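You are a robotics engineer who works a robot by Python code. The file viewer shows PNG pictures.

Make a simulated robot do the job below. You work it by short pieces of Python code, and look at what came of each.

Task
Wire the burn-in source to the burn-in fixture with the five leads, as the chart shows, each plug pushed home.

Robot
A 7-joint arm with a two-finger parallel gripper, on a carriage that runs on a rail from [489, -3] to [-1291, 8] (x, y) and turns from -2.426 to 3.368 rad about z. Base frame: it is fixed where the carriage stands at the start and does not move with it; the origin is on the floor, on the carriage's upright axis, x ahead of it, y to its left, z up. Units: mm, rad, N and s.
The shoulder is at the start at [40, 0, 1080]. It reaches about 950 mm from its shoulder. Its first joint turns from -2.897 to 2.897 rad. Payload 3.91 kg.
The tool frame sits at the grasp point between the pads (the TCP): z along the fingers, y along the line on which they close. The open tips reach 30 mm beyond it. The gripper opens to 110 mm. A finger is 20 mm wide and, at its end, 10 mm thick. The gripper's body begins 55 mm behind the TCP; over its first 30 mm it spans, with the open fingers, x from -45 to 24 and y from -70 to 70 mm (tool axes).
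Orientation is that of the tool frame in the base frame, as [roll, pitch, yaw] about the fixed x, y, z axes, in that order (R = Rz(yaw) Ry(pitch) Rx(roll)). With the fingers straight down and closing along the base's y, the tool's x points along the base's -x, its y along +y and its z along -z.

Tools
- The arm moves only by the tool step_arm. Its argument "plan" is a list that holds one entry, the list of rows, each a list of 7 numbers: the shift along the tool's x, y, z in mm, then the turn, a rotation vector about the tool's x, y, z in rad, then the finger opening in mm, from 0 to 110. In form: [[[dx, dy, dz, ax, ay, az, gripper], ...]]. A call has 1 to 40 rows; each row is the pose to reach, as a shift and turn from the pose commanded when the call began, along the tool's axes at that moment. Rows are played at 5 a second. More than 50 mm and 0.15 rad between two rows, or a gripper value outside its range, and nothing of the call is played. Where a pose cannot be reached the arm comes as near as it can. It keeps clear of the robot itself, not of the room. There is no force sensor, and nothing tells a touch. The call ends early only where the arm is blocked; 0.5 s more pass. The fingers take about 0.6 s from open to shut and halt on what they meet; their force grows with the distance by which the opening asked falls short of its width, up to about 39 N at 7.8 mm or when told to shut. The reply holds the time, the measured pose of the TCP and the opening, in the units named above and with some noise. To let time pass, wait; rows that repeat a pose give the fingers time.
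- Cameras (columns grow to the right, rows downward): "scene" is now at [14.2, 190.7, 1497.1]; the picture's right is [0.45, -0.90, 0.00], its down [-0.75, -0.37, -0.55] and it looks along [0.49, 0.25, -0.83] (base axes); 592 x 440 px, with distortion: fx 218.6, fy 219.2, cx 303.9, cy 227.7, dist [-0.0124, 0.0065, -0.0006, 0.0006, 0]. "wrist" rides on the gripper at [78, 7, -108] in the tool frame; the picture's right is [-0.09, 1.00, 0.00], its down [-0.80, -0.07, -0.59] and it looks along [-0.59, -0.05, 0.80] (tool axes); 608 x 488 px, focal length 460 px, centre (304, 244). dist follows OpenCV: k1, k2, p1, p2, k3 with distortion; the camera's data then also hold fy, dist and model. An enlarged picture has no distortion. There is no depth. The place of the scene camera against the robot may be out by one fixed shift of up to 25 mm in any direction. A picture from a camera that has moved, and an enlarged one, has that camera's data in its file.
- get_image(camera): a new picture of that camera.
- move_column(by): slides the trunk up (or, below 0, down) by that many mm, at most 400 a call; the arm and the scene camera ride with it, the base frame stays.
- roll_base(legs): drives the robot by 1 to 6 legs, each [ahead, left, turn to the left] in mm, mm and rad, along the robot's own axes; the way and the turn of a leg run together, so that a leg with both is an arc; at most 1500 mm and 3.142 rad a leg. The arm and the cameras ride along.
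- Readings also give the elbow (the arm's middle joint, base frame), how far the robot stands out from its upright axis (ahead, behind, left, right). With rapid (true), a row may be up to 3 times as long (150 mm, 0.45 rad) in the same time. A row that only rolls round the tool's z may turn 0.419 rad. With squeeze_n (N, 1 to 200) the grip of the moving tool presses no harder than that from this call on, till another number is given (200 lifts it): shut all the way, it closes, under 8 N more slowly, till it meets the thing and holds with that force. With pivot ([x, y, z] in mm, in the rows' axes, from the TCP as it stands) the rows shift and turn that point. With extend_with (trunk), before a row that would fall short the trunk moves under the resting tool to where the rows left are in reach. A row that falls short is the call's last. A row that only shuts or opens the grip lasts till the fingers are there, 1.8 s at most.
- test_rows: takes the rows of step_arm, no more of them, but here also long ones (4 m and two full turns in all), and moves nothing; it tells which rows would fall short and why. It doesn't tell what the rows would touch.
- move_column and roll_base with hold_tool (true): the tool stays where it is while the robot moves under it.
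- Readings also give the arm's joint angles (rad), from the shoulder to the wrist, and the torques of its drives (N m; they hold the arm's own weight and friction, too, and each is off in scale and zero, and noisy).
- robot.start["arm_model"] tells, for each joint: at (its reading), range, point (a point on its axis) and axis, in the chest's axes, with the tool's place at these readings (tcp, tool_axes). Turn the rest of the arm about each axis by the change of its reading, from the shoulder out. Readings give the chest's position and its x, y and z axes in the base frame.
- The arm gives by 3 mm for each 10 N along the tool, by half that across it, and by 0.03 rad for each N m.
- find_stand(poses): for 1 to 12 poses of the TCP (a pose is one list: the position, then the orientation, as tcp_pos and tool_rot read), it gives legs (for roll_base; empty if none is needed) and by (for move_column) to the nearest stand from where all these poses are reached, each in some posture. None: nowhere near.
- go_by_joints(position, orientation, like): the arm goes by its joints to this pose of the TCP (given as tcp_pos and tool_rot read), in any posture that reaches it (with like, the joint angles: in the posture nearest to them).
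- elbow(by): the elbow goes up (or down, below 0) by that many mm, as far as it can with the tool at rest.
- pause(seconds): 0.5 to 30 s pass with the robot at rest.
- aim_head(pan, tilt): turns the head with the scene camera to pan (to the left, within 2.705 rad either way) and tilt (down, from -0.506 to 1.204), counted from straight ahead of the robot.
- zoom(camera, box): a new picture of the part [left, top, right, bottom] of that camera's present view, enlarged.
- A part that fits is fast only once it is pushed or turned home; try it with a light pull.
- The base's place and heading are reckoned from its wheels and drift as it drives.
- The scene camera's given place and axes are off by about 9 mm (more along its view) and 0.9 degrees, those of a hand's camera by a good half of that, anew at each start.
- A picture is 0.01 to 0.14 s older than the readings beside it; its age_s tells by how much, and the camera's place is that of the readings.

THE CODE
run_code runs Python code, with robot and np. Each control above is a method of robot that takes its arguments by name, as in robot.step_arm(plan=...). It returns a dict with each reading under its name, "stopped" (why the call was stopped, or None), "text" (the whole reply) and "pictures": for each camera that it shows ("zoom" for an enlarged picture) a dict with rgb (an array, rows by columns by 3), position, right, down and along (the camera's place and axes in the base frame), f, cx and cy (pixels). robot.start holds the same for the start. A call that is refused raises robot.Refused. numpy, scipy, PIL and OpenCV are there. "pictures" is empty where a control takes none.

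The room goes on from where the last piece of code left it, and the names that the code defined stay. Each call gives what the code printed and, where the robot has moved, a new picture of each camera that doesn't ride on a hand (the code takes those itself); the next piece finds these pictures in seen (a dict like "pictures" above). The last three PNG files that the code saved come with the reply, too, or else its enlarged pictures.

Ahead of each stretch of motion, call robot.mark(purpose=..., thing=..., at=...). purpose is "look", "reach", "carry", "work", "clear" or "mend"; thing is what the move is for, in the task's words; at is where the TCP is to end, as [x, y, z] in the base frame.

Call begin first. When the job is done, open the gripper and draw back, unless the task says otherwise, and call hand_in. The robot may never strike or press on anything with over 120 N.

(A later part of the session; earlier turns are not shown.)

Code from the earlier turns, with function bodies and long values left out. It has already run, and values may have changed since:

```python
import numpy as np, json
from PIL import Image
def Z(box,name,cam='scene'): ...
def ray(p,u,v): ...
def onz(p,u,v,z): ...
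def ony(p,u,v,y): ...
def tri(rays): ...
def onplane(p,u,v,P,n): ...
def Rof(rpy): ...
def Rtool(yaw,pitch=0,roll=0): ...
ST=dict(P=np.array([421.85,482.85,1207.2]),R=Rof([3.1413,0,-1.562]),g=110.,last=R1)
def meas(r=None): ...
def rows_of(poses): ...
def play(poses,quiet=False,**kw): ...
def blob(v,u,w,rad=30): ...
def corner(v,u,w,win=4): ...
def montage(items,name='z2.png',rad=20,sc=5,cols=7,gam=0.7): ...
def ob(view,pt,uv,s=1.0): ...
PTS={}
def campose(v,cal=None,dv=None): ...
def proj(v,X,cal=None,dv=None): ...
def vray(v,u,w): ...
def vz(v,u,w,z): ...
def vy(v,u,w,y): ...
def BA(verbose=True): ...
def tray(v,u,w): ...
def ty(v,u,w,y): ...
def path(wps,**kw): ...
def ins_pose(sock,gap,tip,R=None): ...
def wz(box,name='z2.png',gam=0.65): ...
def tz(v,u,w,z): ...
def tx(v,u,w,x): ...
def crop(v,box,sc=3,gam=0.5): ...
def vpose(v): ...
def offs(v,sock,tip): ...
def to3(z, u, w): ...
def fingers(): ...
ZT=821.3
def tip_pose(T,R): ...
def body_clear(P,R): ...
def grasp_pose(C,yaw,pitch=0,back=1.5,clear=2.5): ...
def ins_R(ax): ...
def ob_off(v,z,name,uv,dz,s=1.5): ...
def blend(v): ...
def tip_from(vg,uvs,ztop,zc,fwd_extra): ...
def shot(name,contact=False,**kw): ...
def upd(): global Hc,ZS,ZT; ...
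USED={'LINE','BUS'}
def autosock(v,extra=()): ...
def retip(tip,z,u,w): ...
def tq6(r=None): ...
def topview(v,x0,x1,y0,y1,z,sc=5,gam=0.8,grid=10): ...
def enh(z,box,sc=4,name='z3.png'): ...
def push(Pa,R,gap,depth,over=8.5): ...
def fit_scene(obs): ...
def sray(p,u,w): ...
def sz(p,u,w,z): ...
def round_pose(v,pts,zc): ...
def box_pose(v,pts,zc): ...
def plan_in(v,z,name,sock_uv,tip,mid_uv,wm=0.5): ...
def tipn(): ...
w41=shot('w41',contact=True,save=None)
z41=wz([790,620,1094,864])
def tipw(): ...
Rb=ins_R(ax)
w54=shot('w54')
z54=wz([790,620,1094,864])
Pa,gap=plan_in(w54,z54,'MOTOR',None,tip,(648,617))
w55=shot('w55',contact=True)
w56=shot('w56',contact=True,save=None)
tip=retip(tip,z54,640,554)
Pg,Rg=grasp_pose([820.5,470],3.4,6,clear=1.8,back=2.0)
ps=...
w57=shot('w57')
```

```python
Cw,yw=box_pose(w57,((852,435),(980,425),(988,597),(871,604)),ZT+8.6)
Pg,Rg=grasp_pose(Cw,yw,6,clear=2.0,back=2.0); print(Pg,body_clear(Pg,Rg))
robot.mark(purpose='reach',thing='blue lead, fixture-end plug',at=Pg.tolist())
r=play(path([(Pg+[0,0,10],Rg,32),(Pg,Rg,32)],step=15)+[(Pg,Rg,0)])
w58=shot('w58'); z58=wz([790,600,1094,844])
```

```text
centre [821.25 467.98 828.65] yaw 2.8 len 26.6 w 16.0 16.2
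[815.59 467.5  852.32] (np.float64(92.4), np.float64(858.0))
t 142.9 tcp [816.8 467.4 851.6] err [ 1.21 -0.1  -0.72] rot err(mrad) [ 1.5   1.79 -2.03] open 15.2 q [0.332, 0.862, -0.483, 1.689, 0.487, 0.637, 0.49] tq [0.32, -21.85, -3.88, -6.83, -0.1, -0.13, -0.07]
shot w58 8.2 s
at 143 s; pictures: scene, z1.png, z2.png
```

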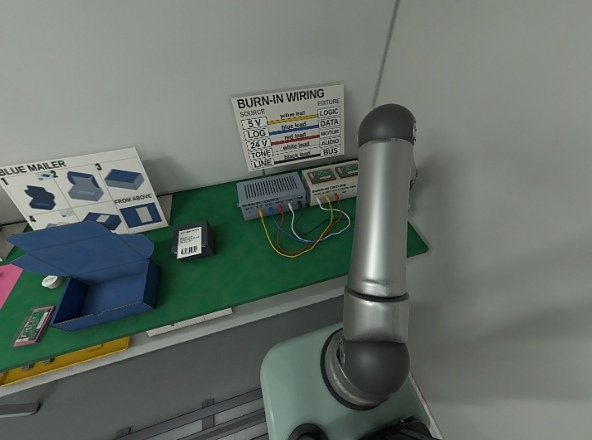

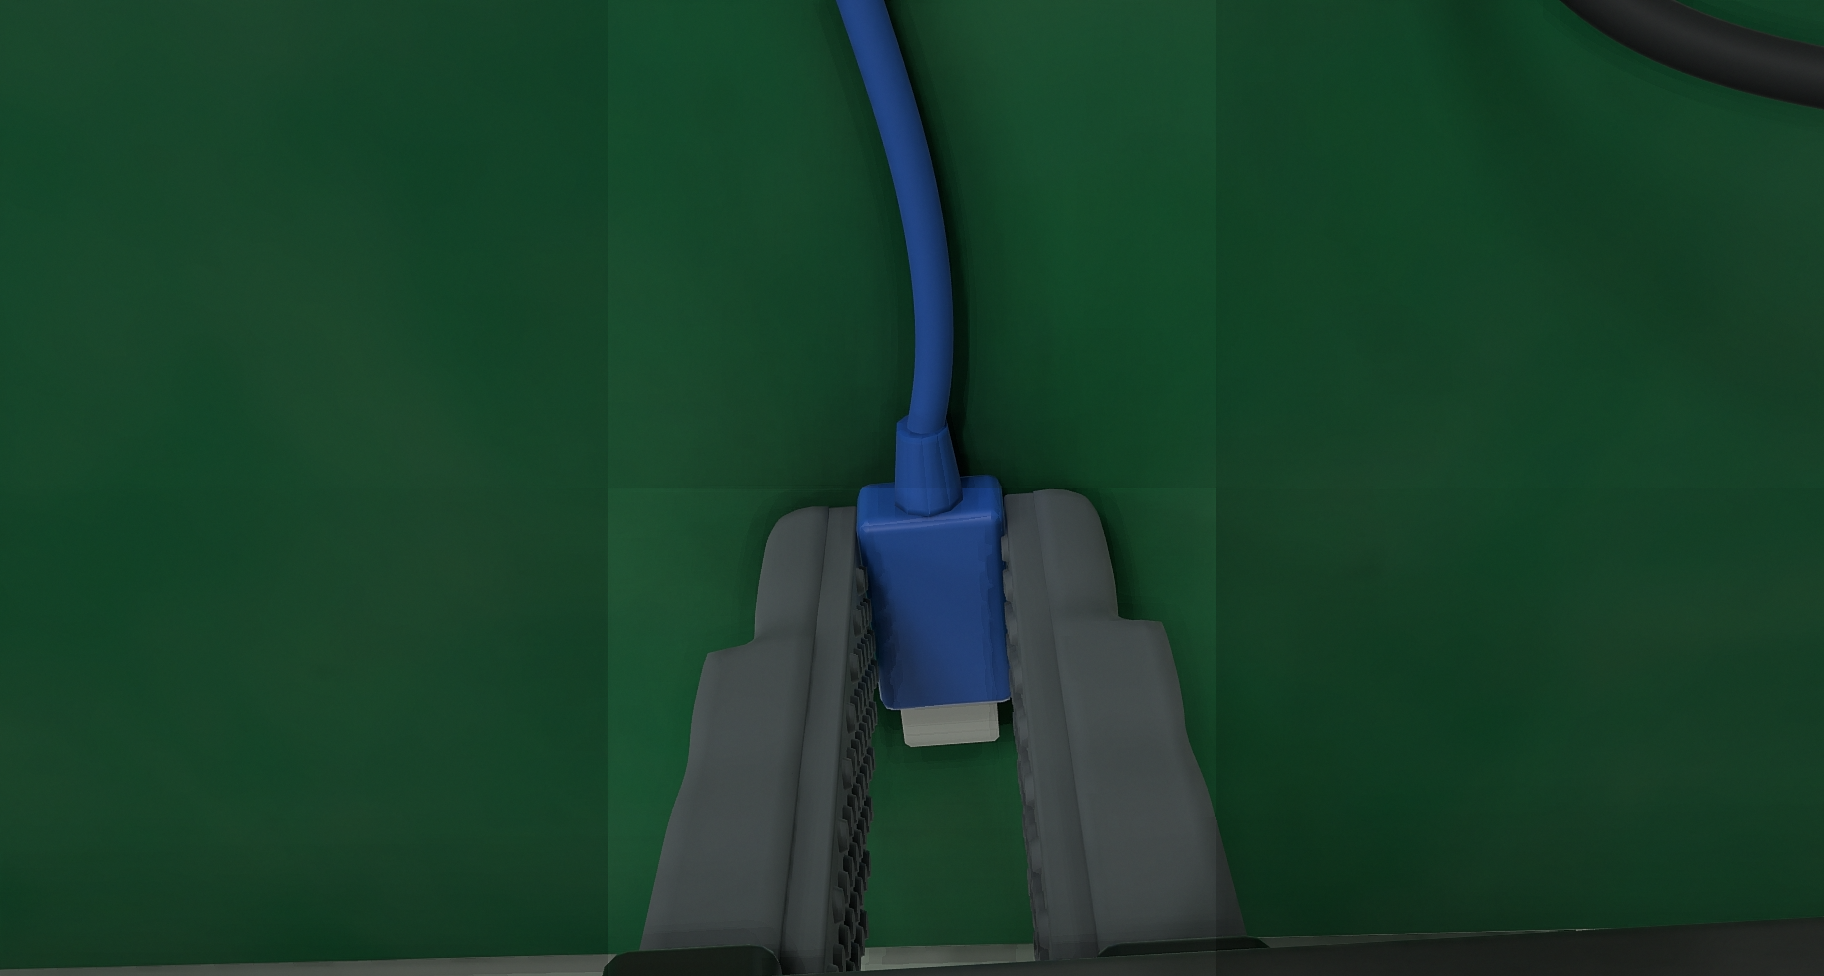

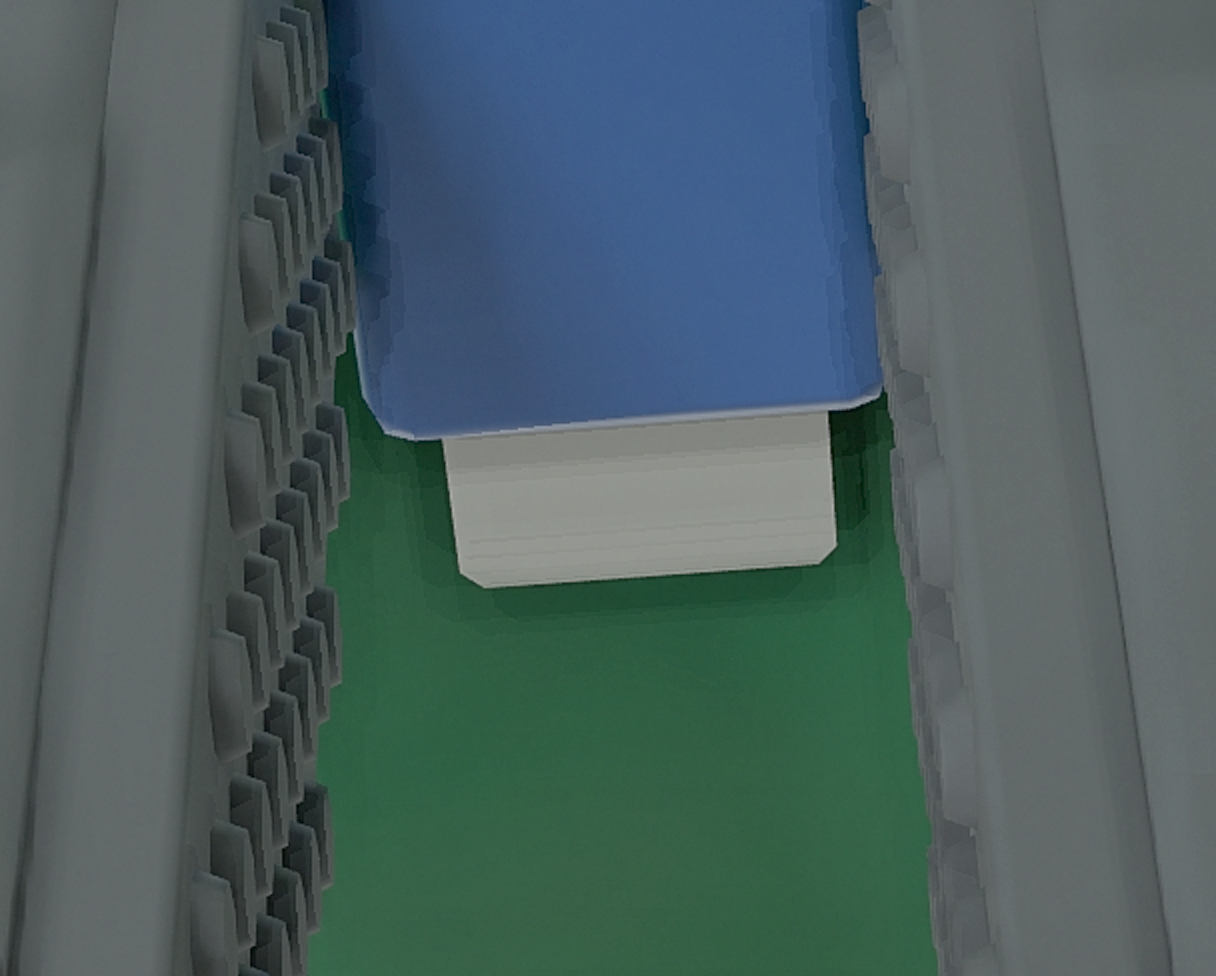

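```python
def tipw(): return tip_from(w58,[to3(z58,486,589),to3(z58,820,563)],ZT+4.7+1.65,ZT+4.7,0)
tip,ax=tipw(); Rb=ins_R(ax); print(tip,ax, np.linalg.norm(vz(z58,461,573,ZT+6.9)-vz(z58,837,546,ZT+6.9)))
Pt=ins_pose(PTS['DATA'],3.0,tip,Rb)-[0.5,-0.3,-0.2]; print(Pt)
robot.mark(purpose='carry',thing='blue lead plug to fixture DATA',at=(Pt+[0,12,0]).tolist())
ps=path([(ST['P']+[-7,4,30],Rtool(7,6),0),([755,505,926],Rtool(48,6),0),([694,565,922],Rtool(85,6),0),(Pt+[1,-8,5],Rb,0),(Pt,Rb,0)],step=26)
print(len(ps),min(body_clear(P,R)[0] for P,R,g in ps),max(body_clear(P,R)[1] for P,R,g in ps),robot.test_rows(plan=[rows_of(ps)])['text'])
r=play(ps)
w59=shot('w59'); o=autosock(w59)
z59=wz([790,620,1094,864])
```

```text
[-23.93   0.09  29.6 ] [-0.99 -0.    0.1 ] 11.977807096203001
[682.5  598.42 892.31]
16 34.6 857.7 every row is in reach
t 146.5 tcp [681.9 598.1 891.7] err [-0.6  -0.32 -0.61] rot err(mrad) [ 0.02  3.57 -4.34] open 15.2 q [0.354, 0.805, -0.077, 1.531, 0.15, 0.719, -0.497] tq [0.11, -24.12, -0.53, -7.6, -0.01, -0.29, -0.09]
shot w59 8.1 s
MIC pred [648.4 774.2] seen [644.1 773.5]
at 147 s; pictures: scene, z1.png, z2.png
```

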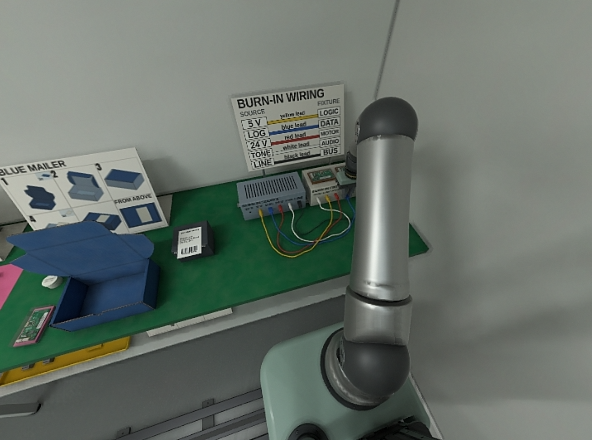

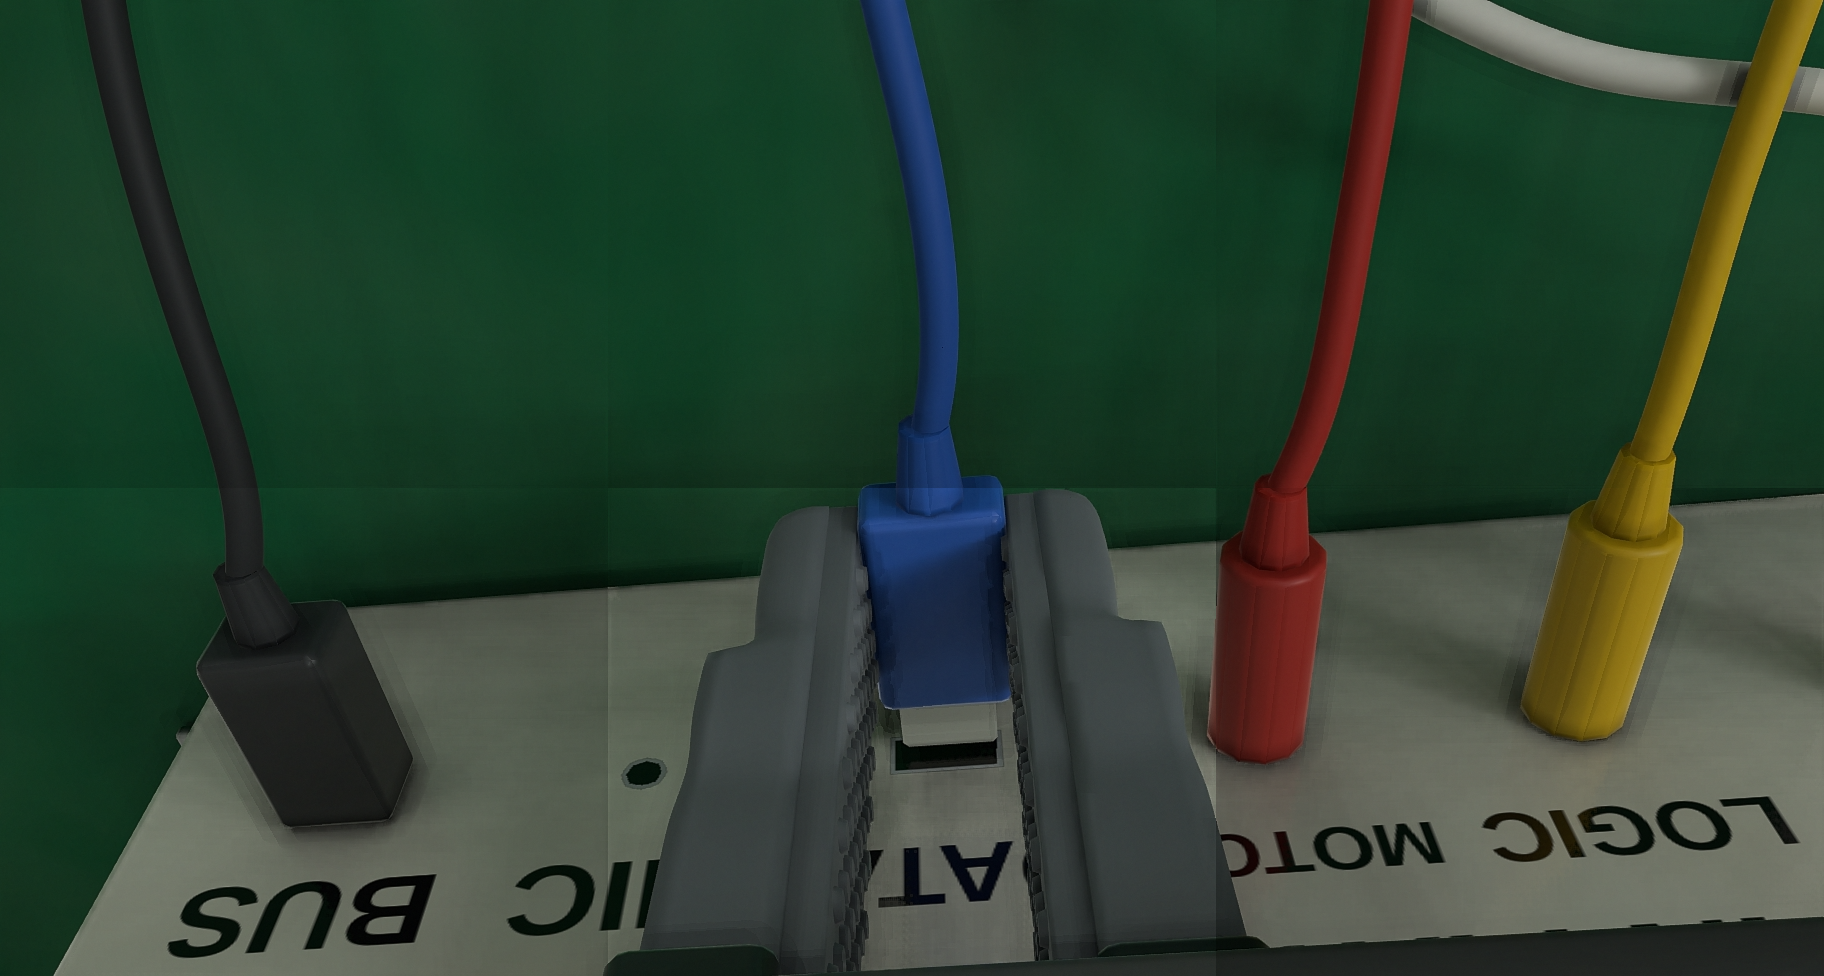

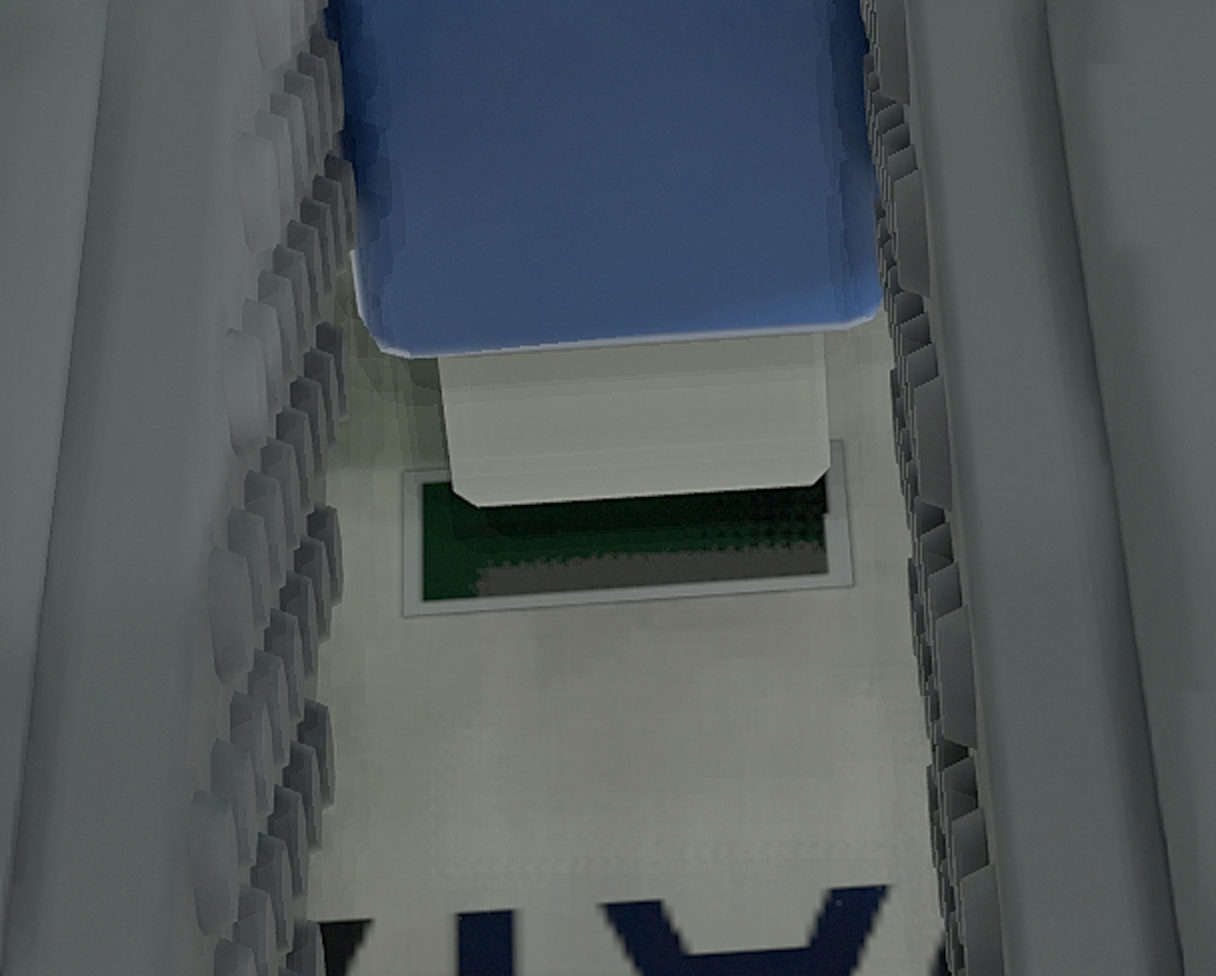

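```python
ob('w59','DATA',to3(z59,625,528)); SD=BA(False); upd()
def tipn():
    t,_=tipw(); return t+[0,-0.23,0]
tip=tipn()
Pa,gap=plan_in(w59,z59,'DATA',None,tip,(649,524.5))
robot.mark(purpose='work',thing='blue lead plug into fixture DATA',at=(Pa+[0,gap+9,0]).tolist())
ok=push(Pa,Rb,gap,9,over=10)
w60=shot('w60',contact=True); o=autosock(w60)
z60=wz([790,620,1094,864])
SD=BA(False); upd(); tip=tipn(); print(offs(w60,'DATA',tip))
```

```text
cost 60.9 n 268 t [  82.77    4.6  -113.11] +- [0.4  0.31 0.82] rot [-4.83 -2.47 -5.32] +- [1.58 1.19 0.89] fs 1.0015
fit [0.79 2.71 0.24] mirror [0.74 0.   0.13] -> dz 0.03 gap 2.9
t 147.6 tcp [682.3 603.5 891.5] err [-0.96 -1.33 -0.84] rot err(mrad) [-3.96  5.59 -5.15] open 15.2 q [0.351, 0.819, -0.08, 1.503, 0.148, 0.738, -0.492] tq [-0.88, -23.88, -0.01, -9.91, 0.19, -1.11, -0.07]
t 149.0 tcp [683.5 609.2 891.3] err [  0.24 -11.13  -1.04] rot err(mrad) [-25.96   6.73  -5.12] open 15.2 q [0.34, 0.846, -0.087, 1.445, 0.14, 0.789, -0.478] tq [-3.93, -27.55, 2.99, -18.1, 1.33, -5.8, 0.0]
dtq -5.51
shot w60 8.4 s
MIC pred [636.2 721.9] seen [631.4 707.1]
cost 66.9 n 270 t [  82.74    4.58 -113.34] +- [0.4  0.31 0.82] rot [-4.79 -2.73 -4.96] +- [1.58 1.19 0.89] fs 1.0015
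[-0.36 -9.13  0.78]
at 149 s; pictures: scene, z1.png, z2.png
```

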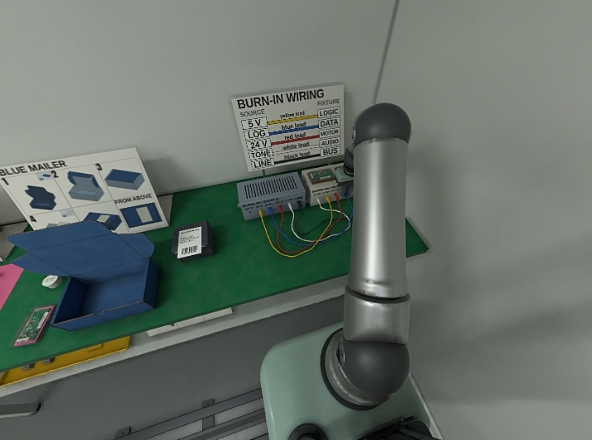

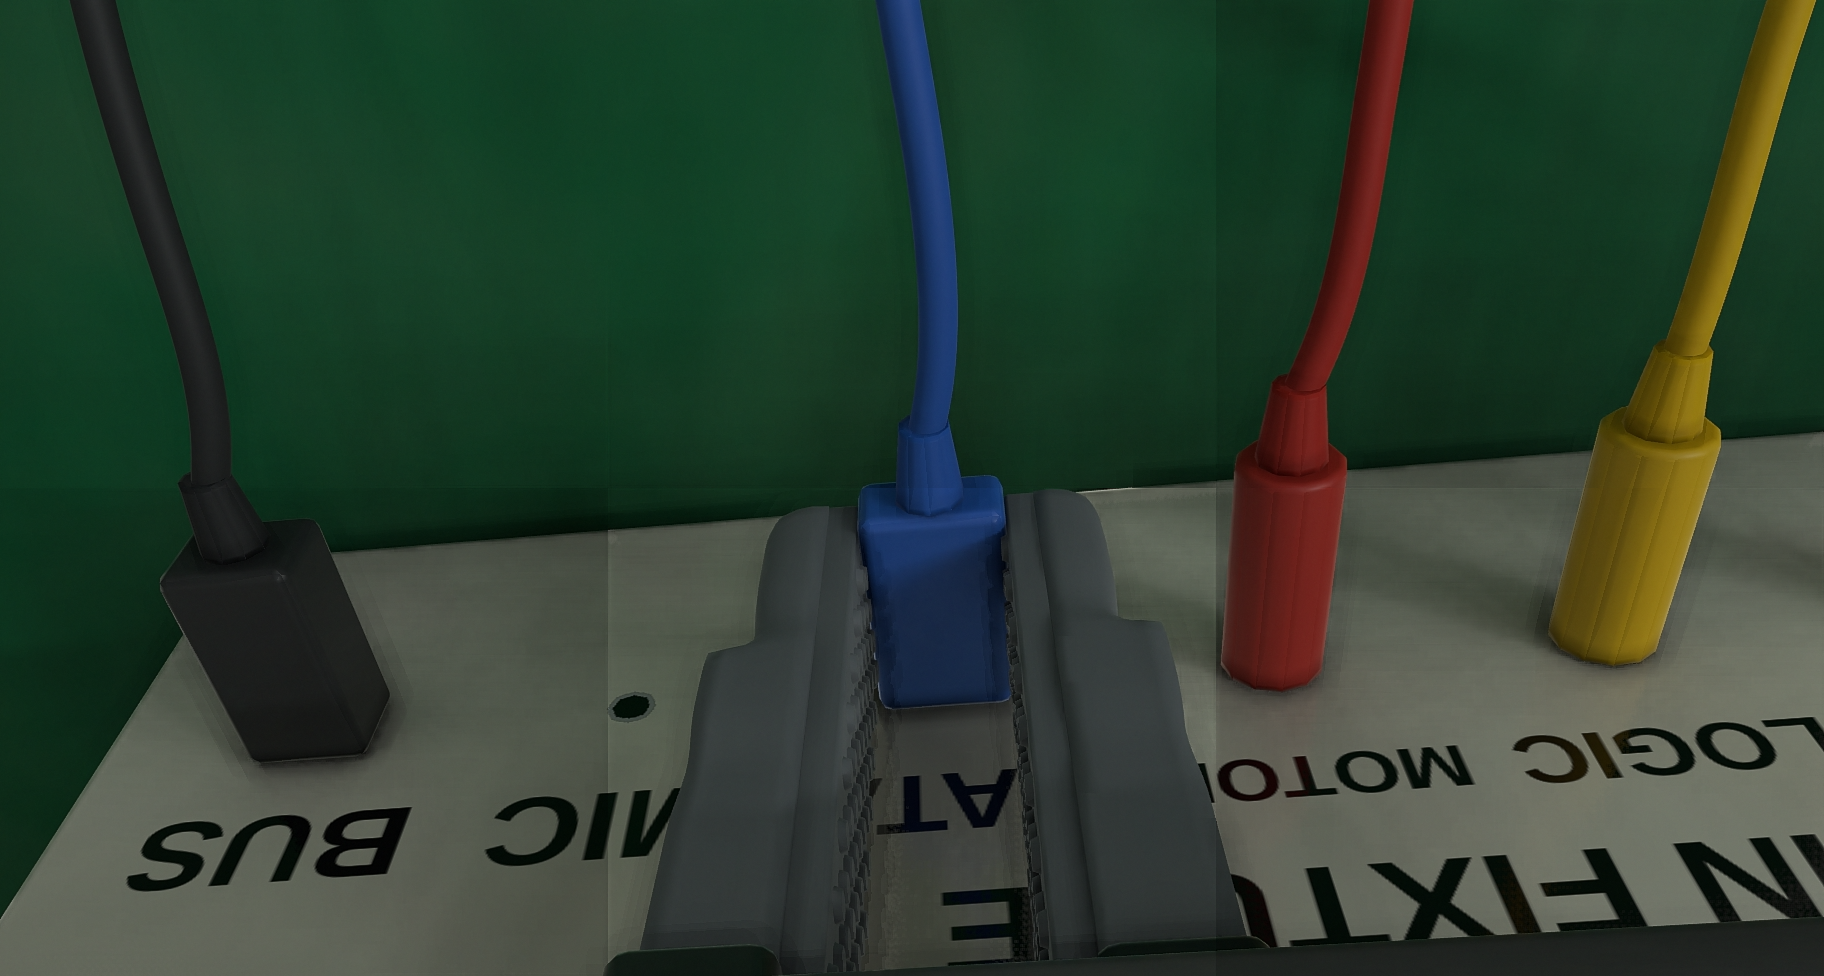

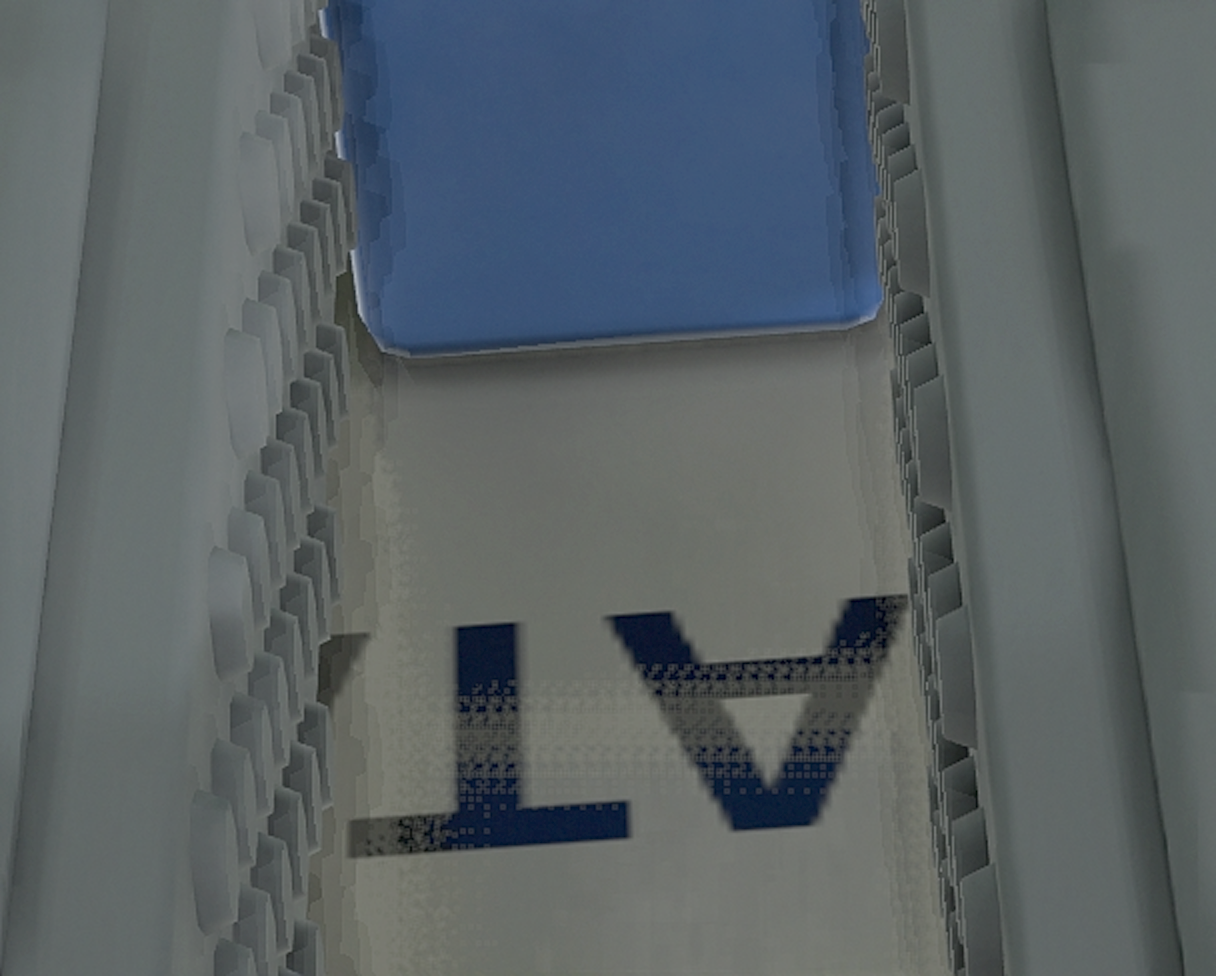

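```python
robot.mark(purpose='work',thing='light pull on blue lead plug in DATA',at=(Pa+[0,9.8,0]).tolist())
r=play([(Pa+[0,s,0],Rb,0) for s in (17,12.2,9.8)])
w61=shot('w61',contact=True,save=None); o=autosock(w61)
z61=wz([790,620,1094,864])
SD=BA(False); upd(); tip=tipn(); print(offs(w60,'DATA',tip),offs(w61,'DATA',tip))
for v,z,uv,n in ((w60,z60,(630,343),'DATA'),(w61,z61,(630,343),'DATA'),(w41,z41,(635,391),'LOG')):
    print(n,'front edge minus face',(vz(z,*uv,PTS[n][2]+4.0)-PTS[n]))
```

```text
t 149.8 tcp [683.4 608.  892.3] err [ 0.14 -0.22 -0.04] rot err(mrad) [ 5.   -0.62 -4.78] open 15.2 q [0.347, 0.824, -0.08, 1.491, 0.147, 0.733, -0.489] tq [0.71, -24.17, -0.22, -6.02, -0.02, 1.04, -0.16]
shot w61 8.6 s
MIC pred [639.4 713.3] seen [631.7 705.7]
cost 70.3 n 272 t [  82.71    4.57 -113.44] +- [0.4  0.32 0.82] rot [-4.78 -2.93 -4.73] +- [1.58 1.19 0.89] fs 1.0013
[-0.35 -9.13  0.78] [ 0.04 -8.1  -0.72]
DATA front edge minus face [0.25 0.12 4.  ]
DATA front edge minus face [-0.12  0.04  4.  ]
LOG front edge minus face [-0.19 -0.01  4.  ]
at 150 s; pictures: scene, z2.png
```

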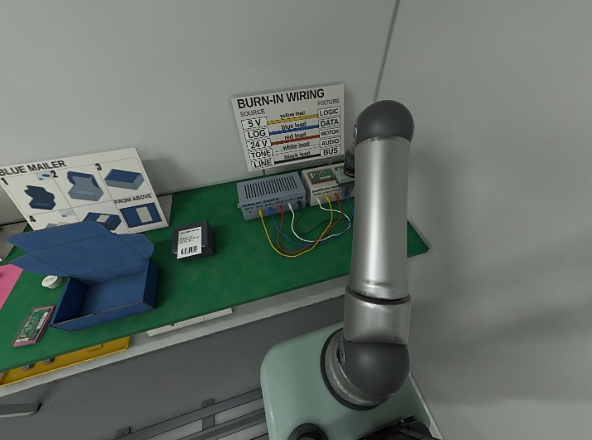

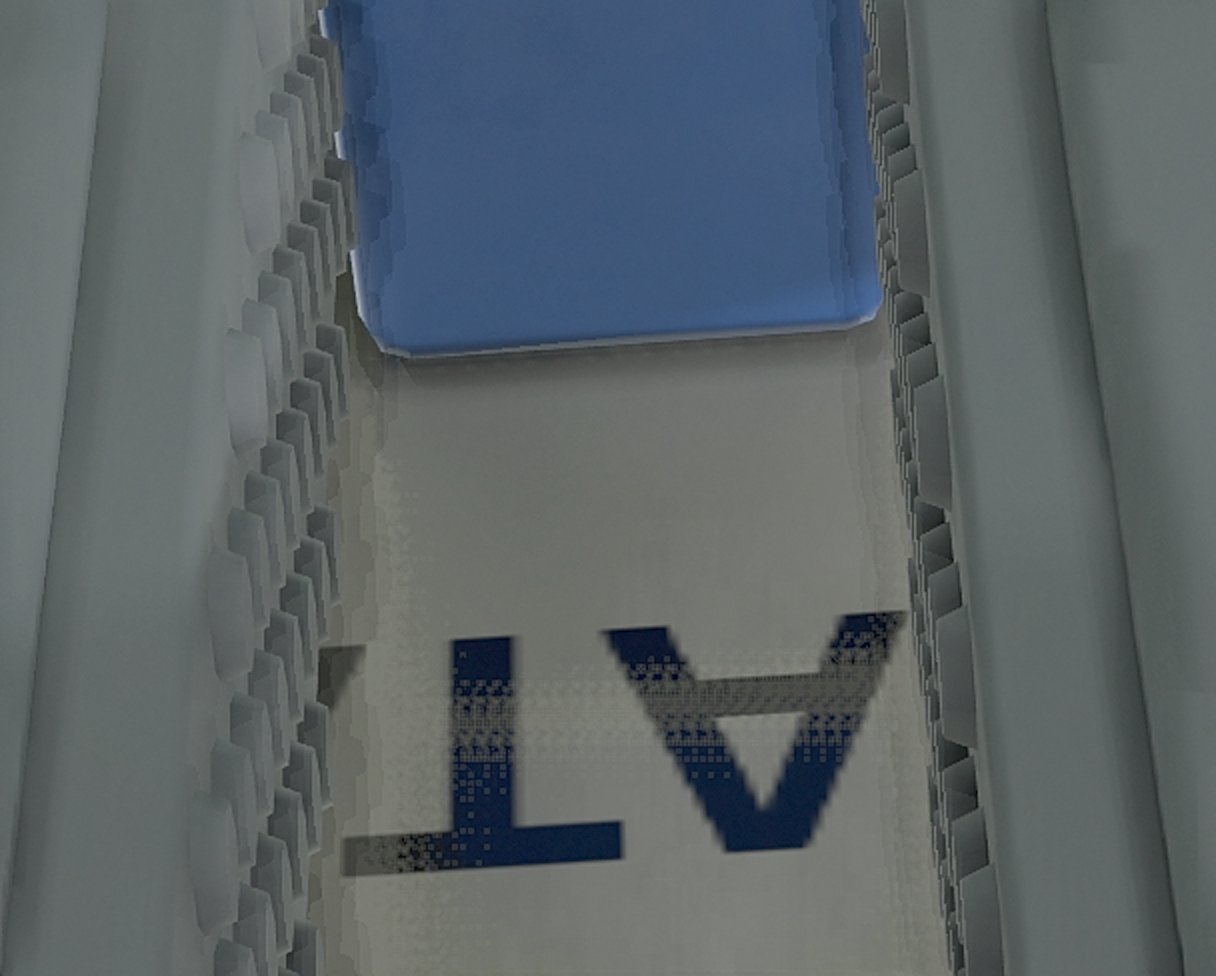

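```python
Pend=np.array([660.,520.,1090.])
robot.mark(purpose='clear', thing='blue lead plug in DATA', at=Pend.tolist())
rel=[(Pa+[0,12.2,0],Rb,26),(Pa+[0,12.2,0],Rb,26)]
# plan the lift from the released state
sv=dict(ST)
ST['P'],ST['R'],ST['g']=rel[-1][0].copy(),Rb,26
lift=path([(Pa+[0,6,36],Rb,26),(Pa+[-4,-15,90],Rb,44),(Pend,Rtool(90,12),80)])
ST.update(sv)
allp=rel+lift
for P,R,g in allp: print(np.round(P,1),round(g,1))
print(robot.test_rows(plan=[rows_of(allp)])['text'])
```

```text
[683.3 610.6 892.3] 26
[683.3 610.6 892.3] 26
[683.3 609.7 900.3] 26
[683.3 605.5 923.5] 26
[682.1 596.2 953.6] 34.3
[679.2 583.3 982.5] 44.1
[ 675.8  569.6 1010.6] 53.1
[ 671.5  554.5 1038. ] 62.1
[ 666.1  537.9 1064.6] 71.1
[ 661.6  524.6 1083.8] 80
[ 660.  520. 1090.] 80
every row is in reach
at 150 s; pictures: scene
```

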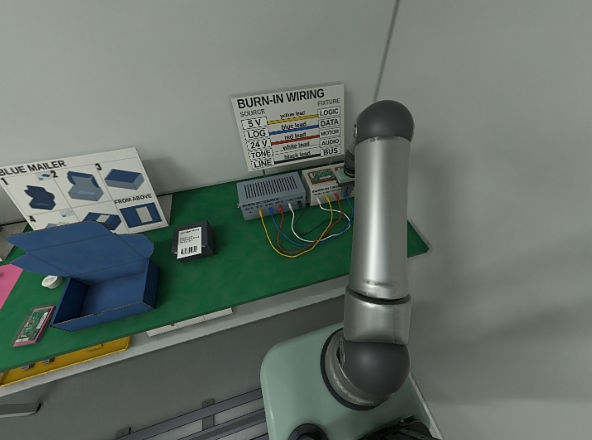

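```python
Pend=np.array([570.,510.,1110.])
robot.mark(purpose='clear', thing='blue lead plug in DATA', at=Pend.tolist())
sv=dict(ST)
ST['P'],ST['R'],ST['g']=rel[-1][0].copy(),Rb,26
lift=path([(Pa+[0,6,36],Rb,26),(Pa+[-12,-15,95],Rb,44),(Pend,Rb,100)])
ST.update(sv)
allp=rel+lift
for P,R,g in allp: print(np.round(P,1),round(g,1))
t=robot.test_rows(plan=[rows_of(allp)])['text']; print(t)
if 'every row' in t:
    play(allp)
    im=robot.get_image(camera='wrist')['pictures']['wrist']
    Image.fromarray(im['rgb'][::-1,::-1]).resize((1216,976),Image.LANCZOS).save('z2.png')
    Z([215,175,385,300],'z3.png')
```

```text
[683.3 610.6 892.3] 26
[683.3 610.6 892.3] 26
[683.3 609.7 899.9] 26
[683.3 605.8 922. ] 26
[680.9 597.7 951.7] 32.8
[673.6 586.6 980.1] 41.6
[ 664.5  575.3 1005.2] 51.1
[ 651.9  563.4 1029.3] 61.0
[ 635.9  550.9 1052.2] 70.8
[ 616.6  537.8 1073.5] 80.7
[ 594.3  524.  1093.1] 90.5
[ 576.3  513.5 1106. ] 100
[ 570.  510. 1110.] 100
every row is in reach
t 152.8 tcp [ 570.   509.  1110.5] err [ 0.  -1.   0.5] rot err(mrad) [ 2.98 -3.59 -6.09] open 100.8 q [0.178, 0.236, -0.089, 1.799, 0.052, 1.004, -0.274] tq [0.8, -14.01, -0.01, -9.54, 0.06, -0.14, -0.16]
at 153 s; pictures: scene, z2.png, z3.png
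```

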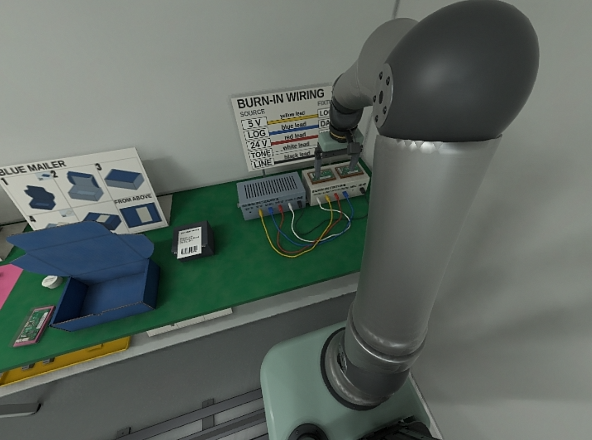

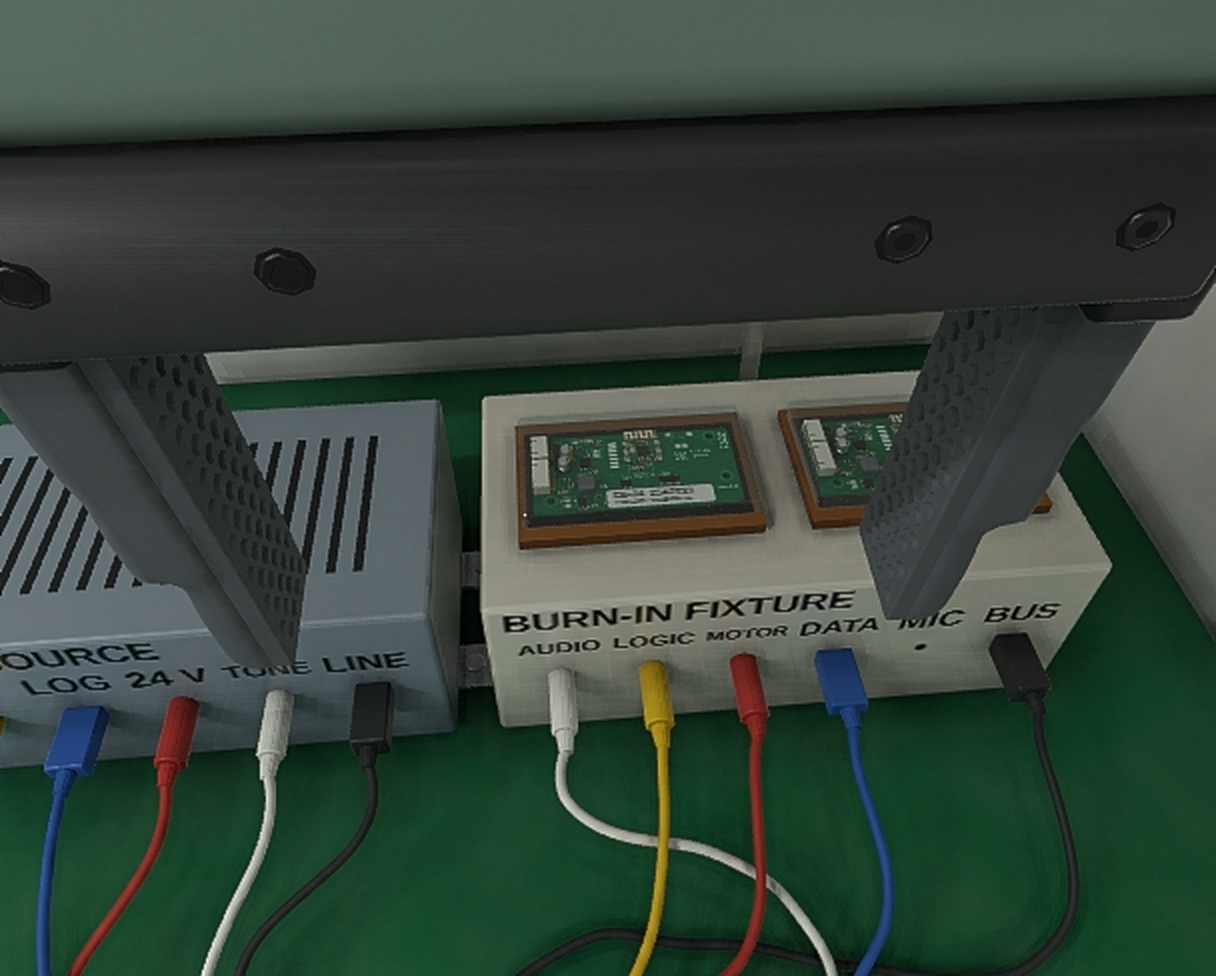

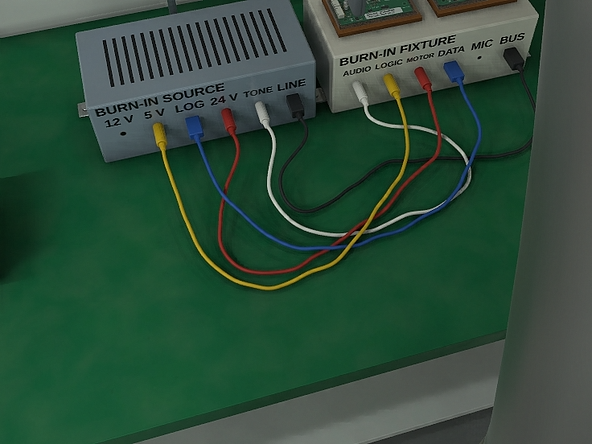

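```python
a=Z([240,190,310,225],'a.png'); b=Z([300,178,370,213],'b.png')
A=Image.open('a.png'); B=Image.open('b.png')
W=max(A.width,B.width); m=Image.new('RGB',(W,A.height+B.height)); m.paste(A,(0,0)); m.paste(B,(0,A.height)); m=m.resize((m.width*2,m.height*2),Image.LANCZOS); m.save('z1.png')
def wzz(box):
    p=robot.zoom(camera='wrist',box=box)['pictures']['zoom']; return Image.fromarray(p['rgb'][::-1,::-1].copy())
# boxes in the un-flipped wrist picture
l=wzz([388,78,608,168]); r=wzz([68,98,348,198])
m=Image.new('RGB',(max(l.width,r.width),l.height+r.height)); m.paste(l,(0,0)); m.paste(r,(0,l.height)); m=m.resize((m.width*2,m.height*2),Image.LANCZOS); m.save('z2.png')
Z([225,80,355,177],'z3.png')
```

```text
at 153 s; pictures: z1.png, z2.png, z3.png
```

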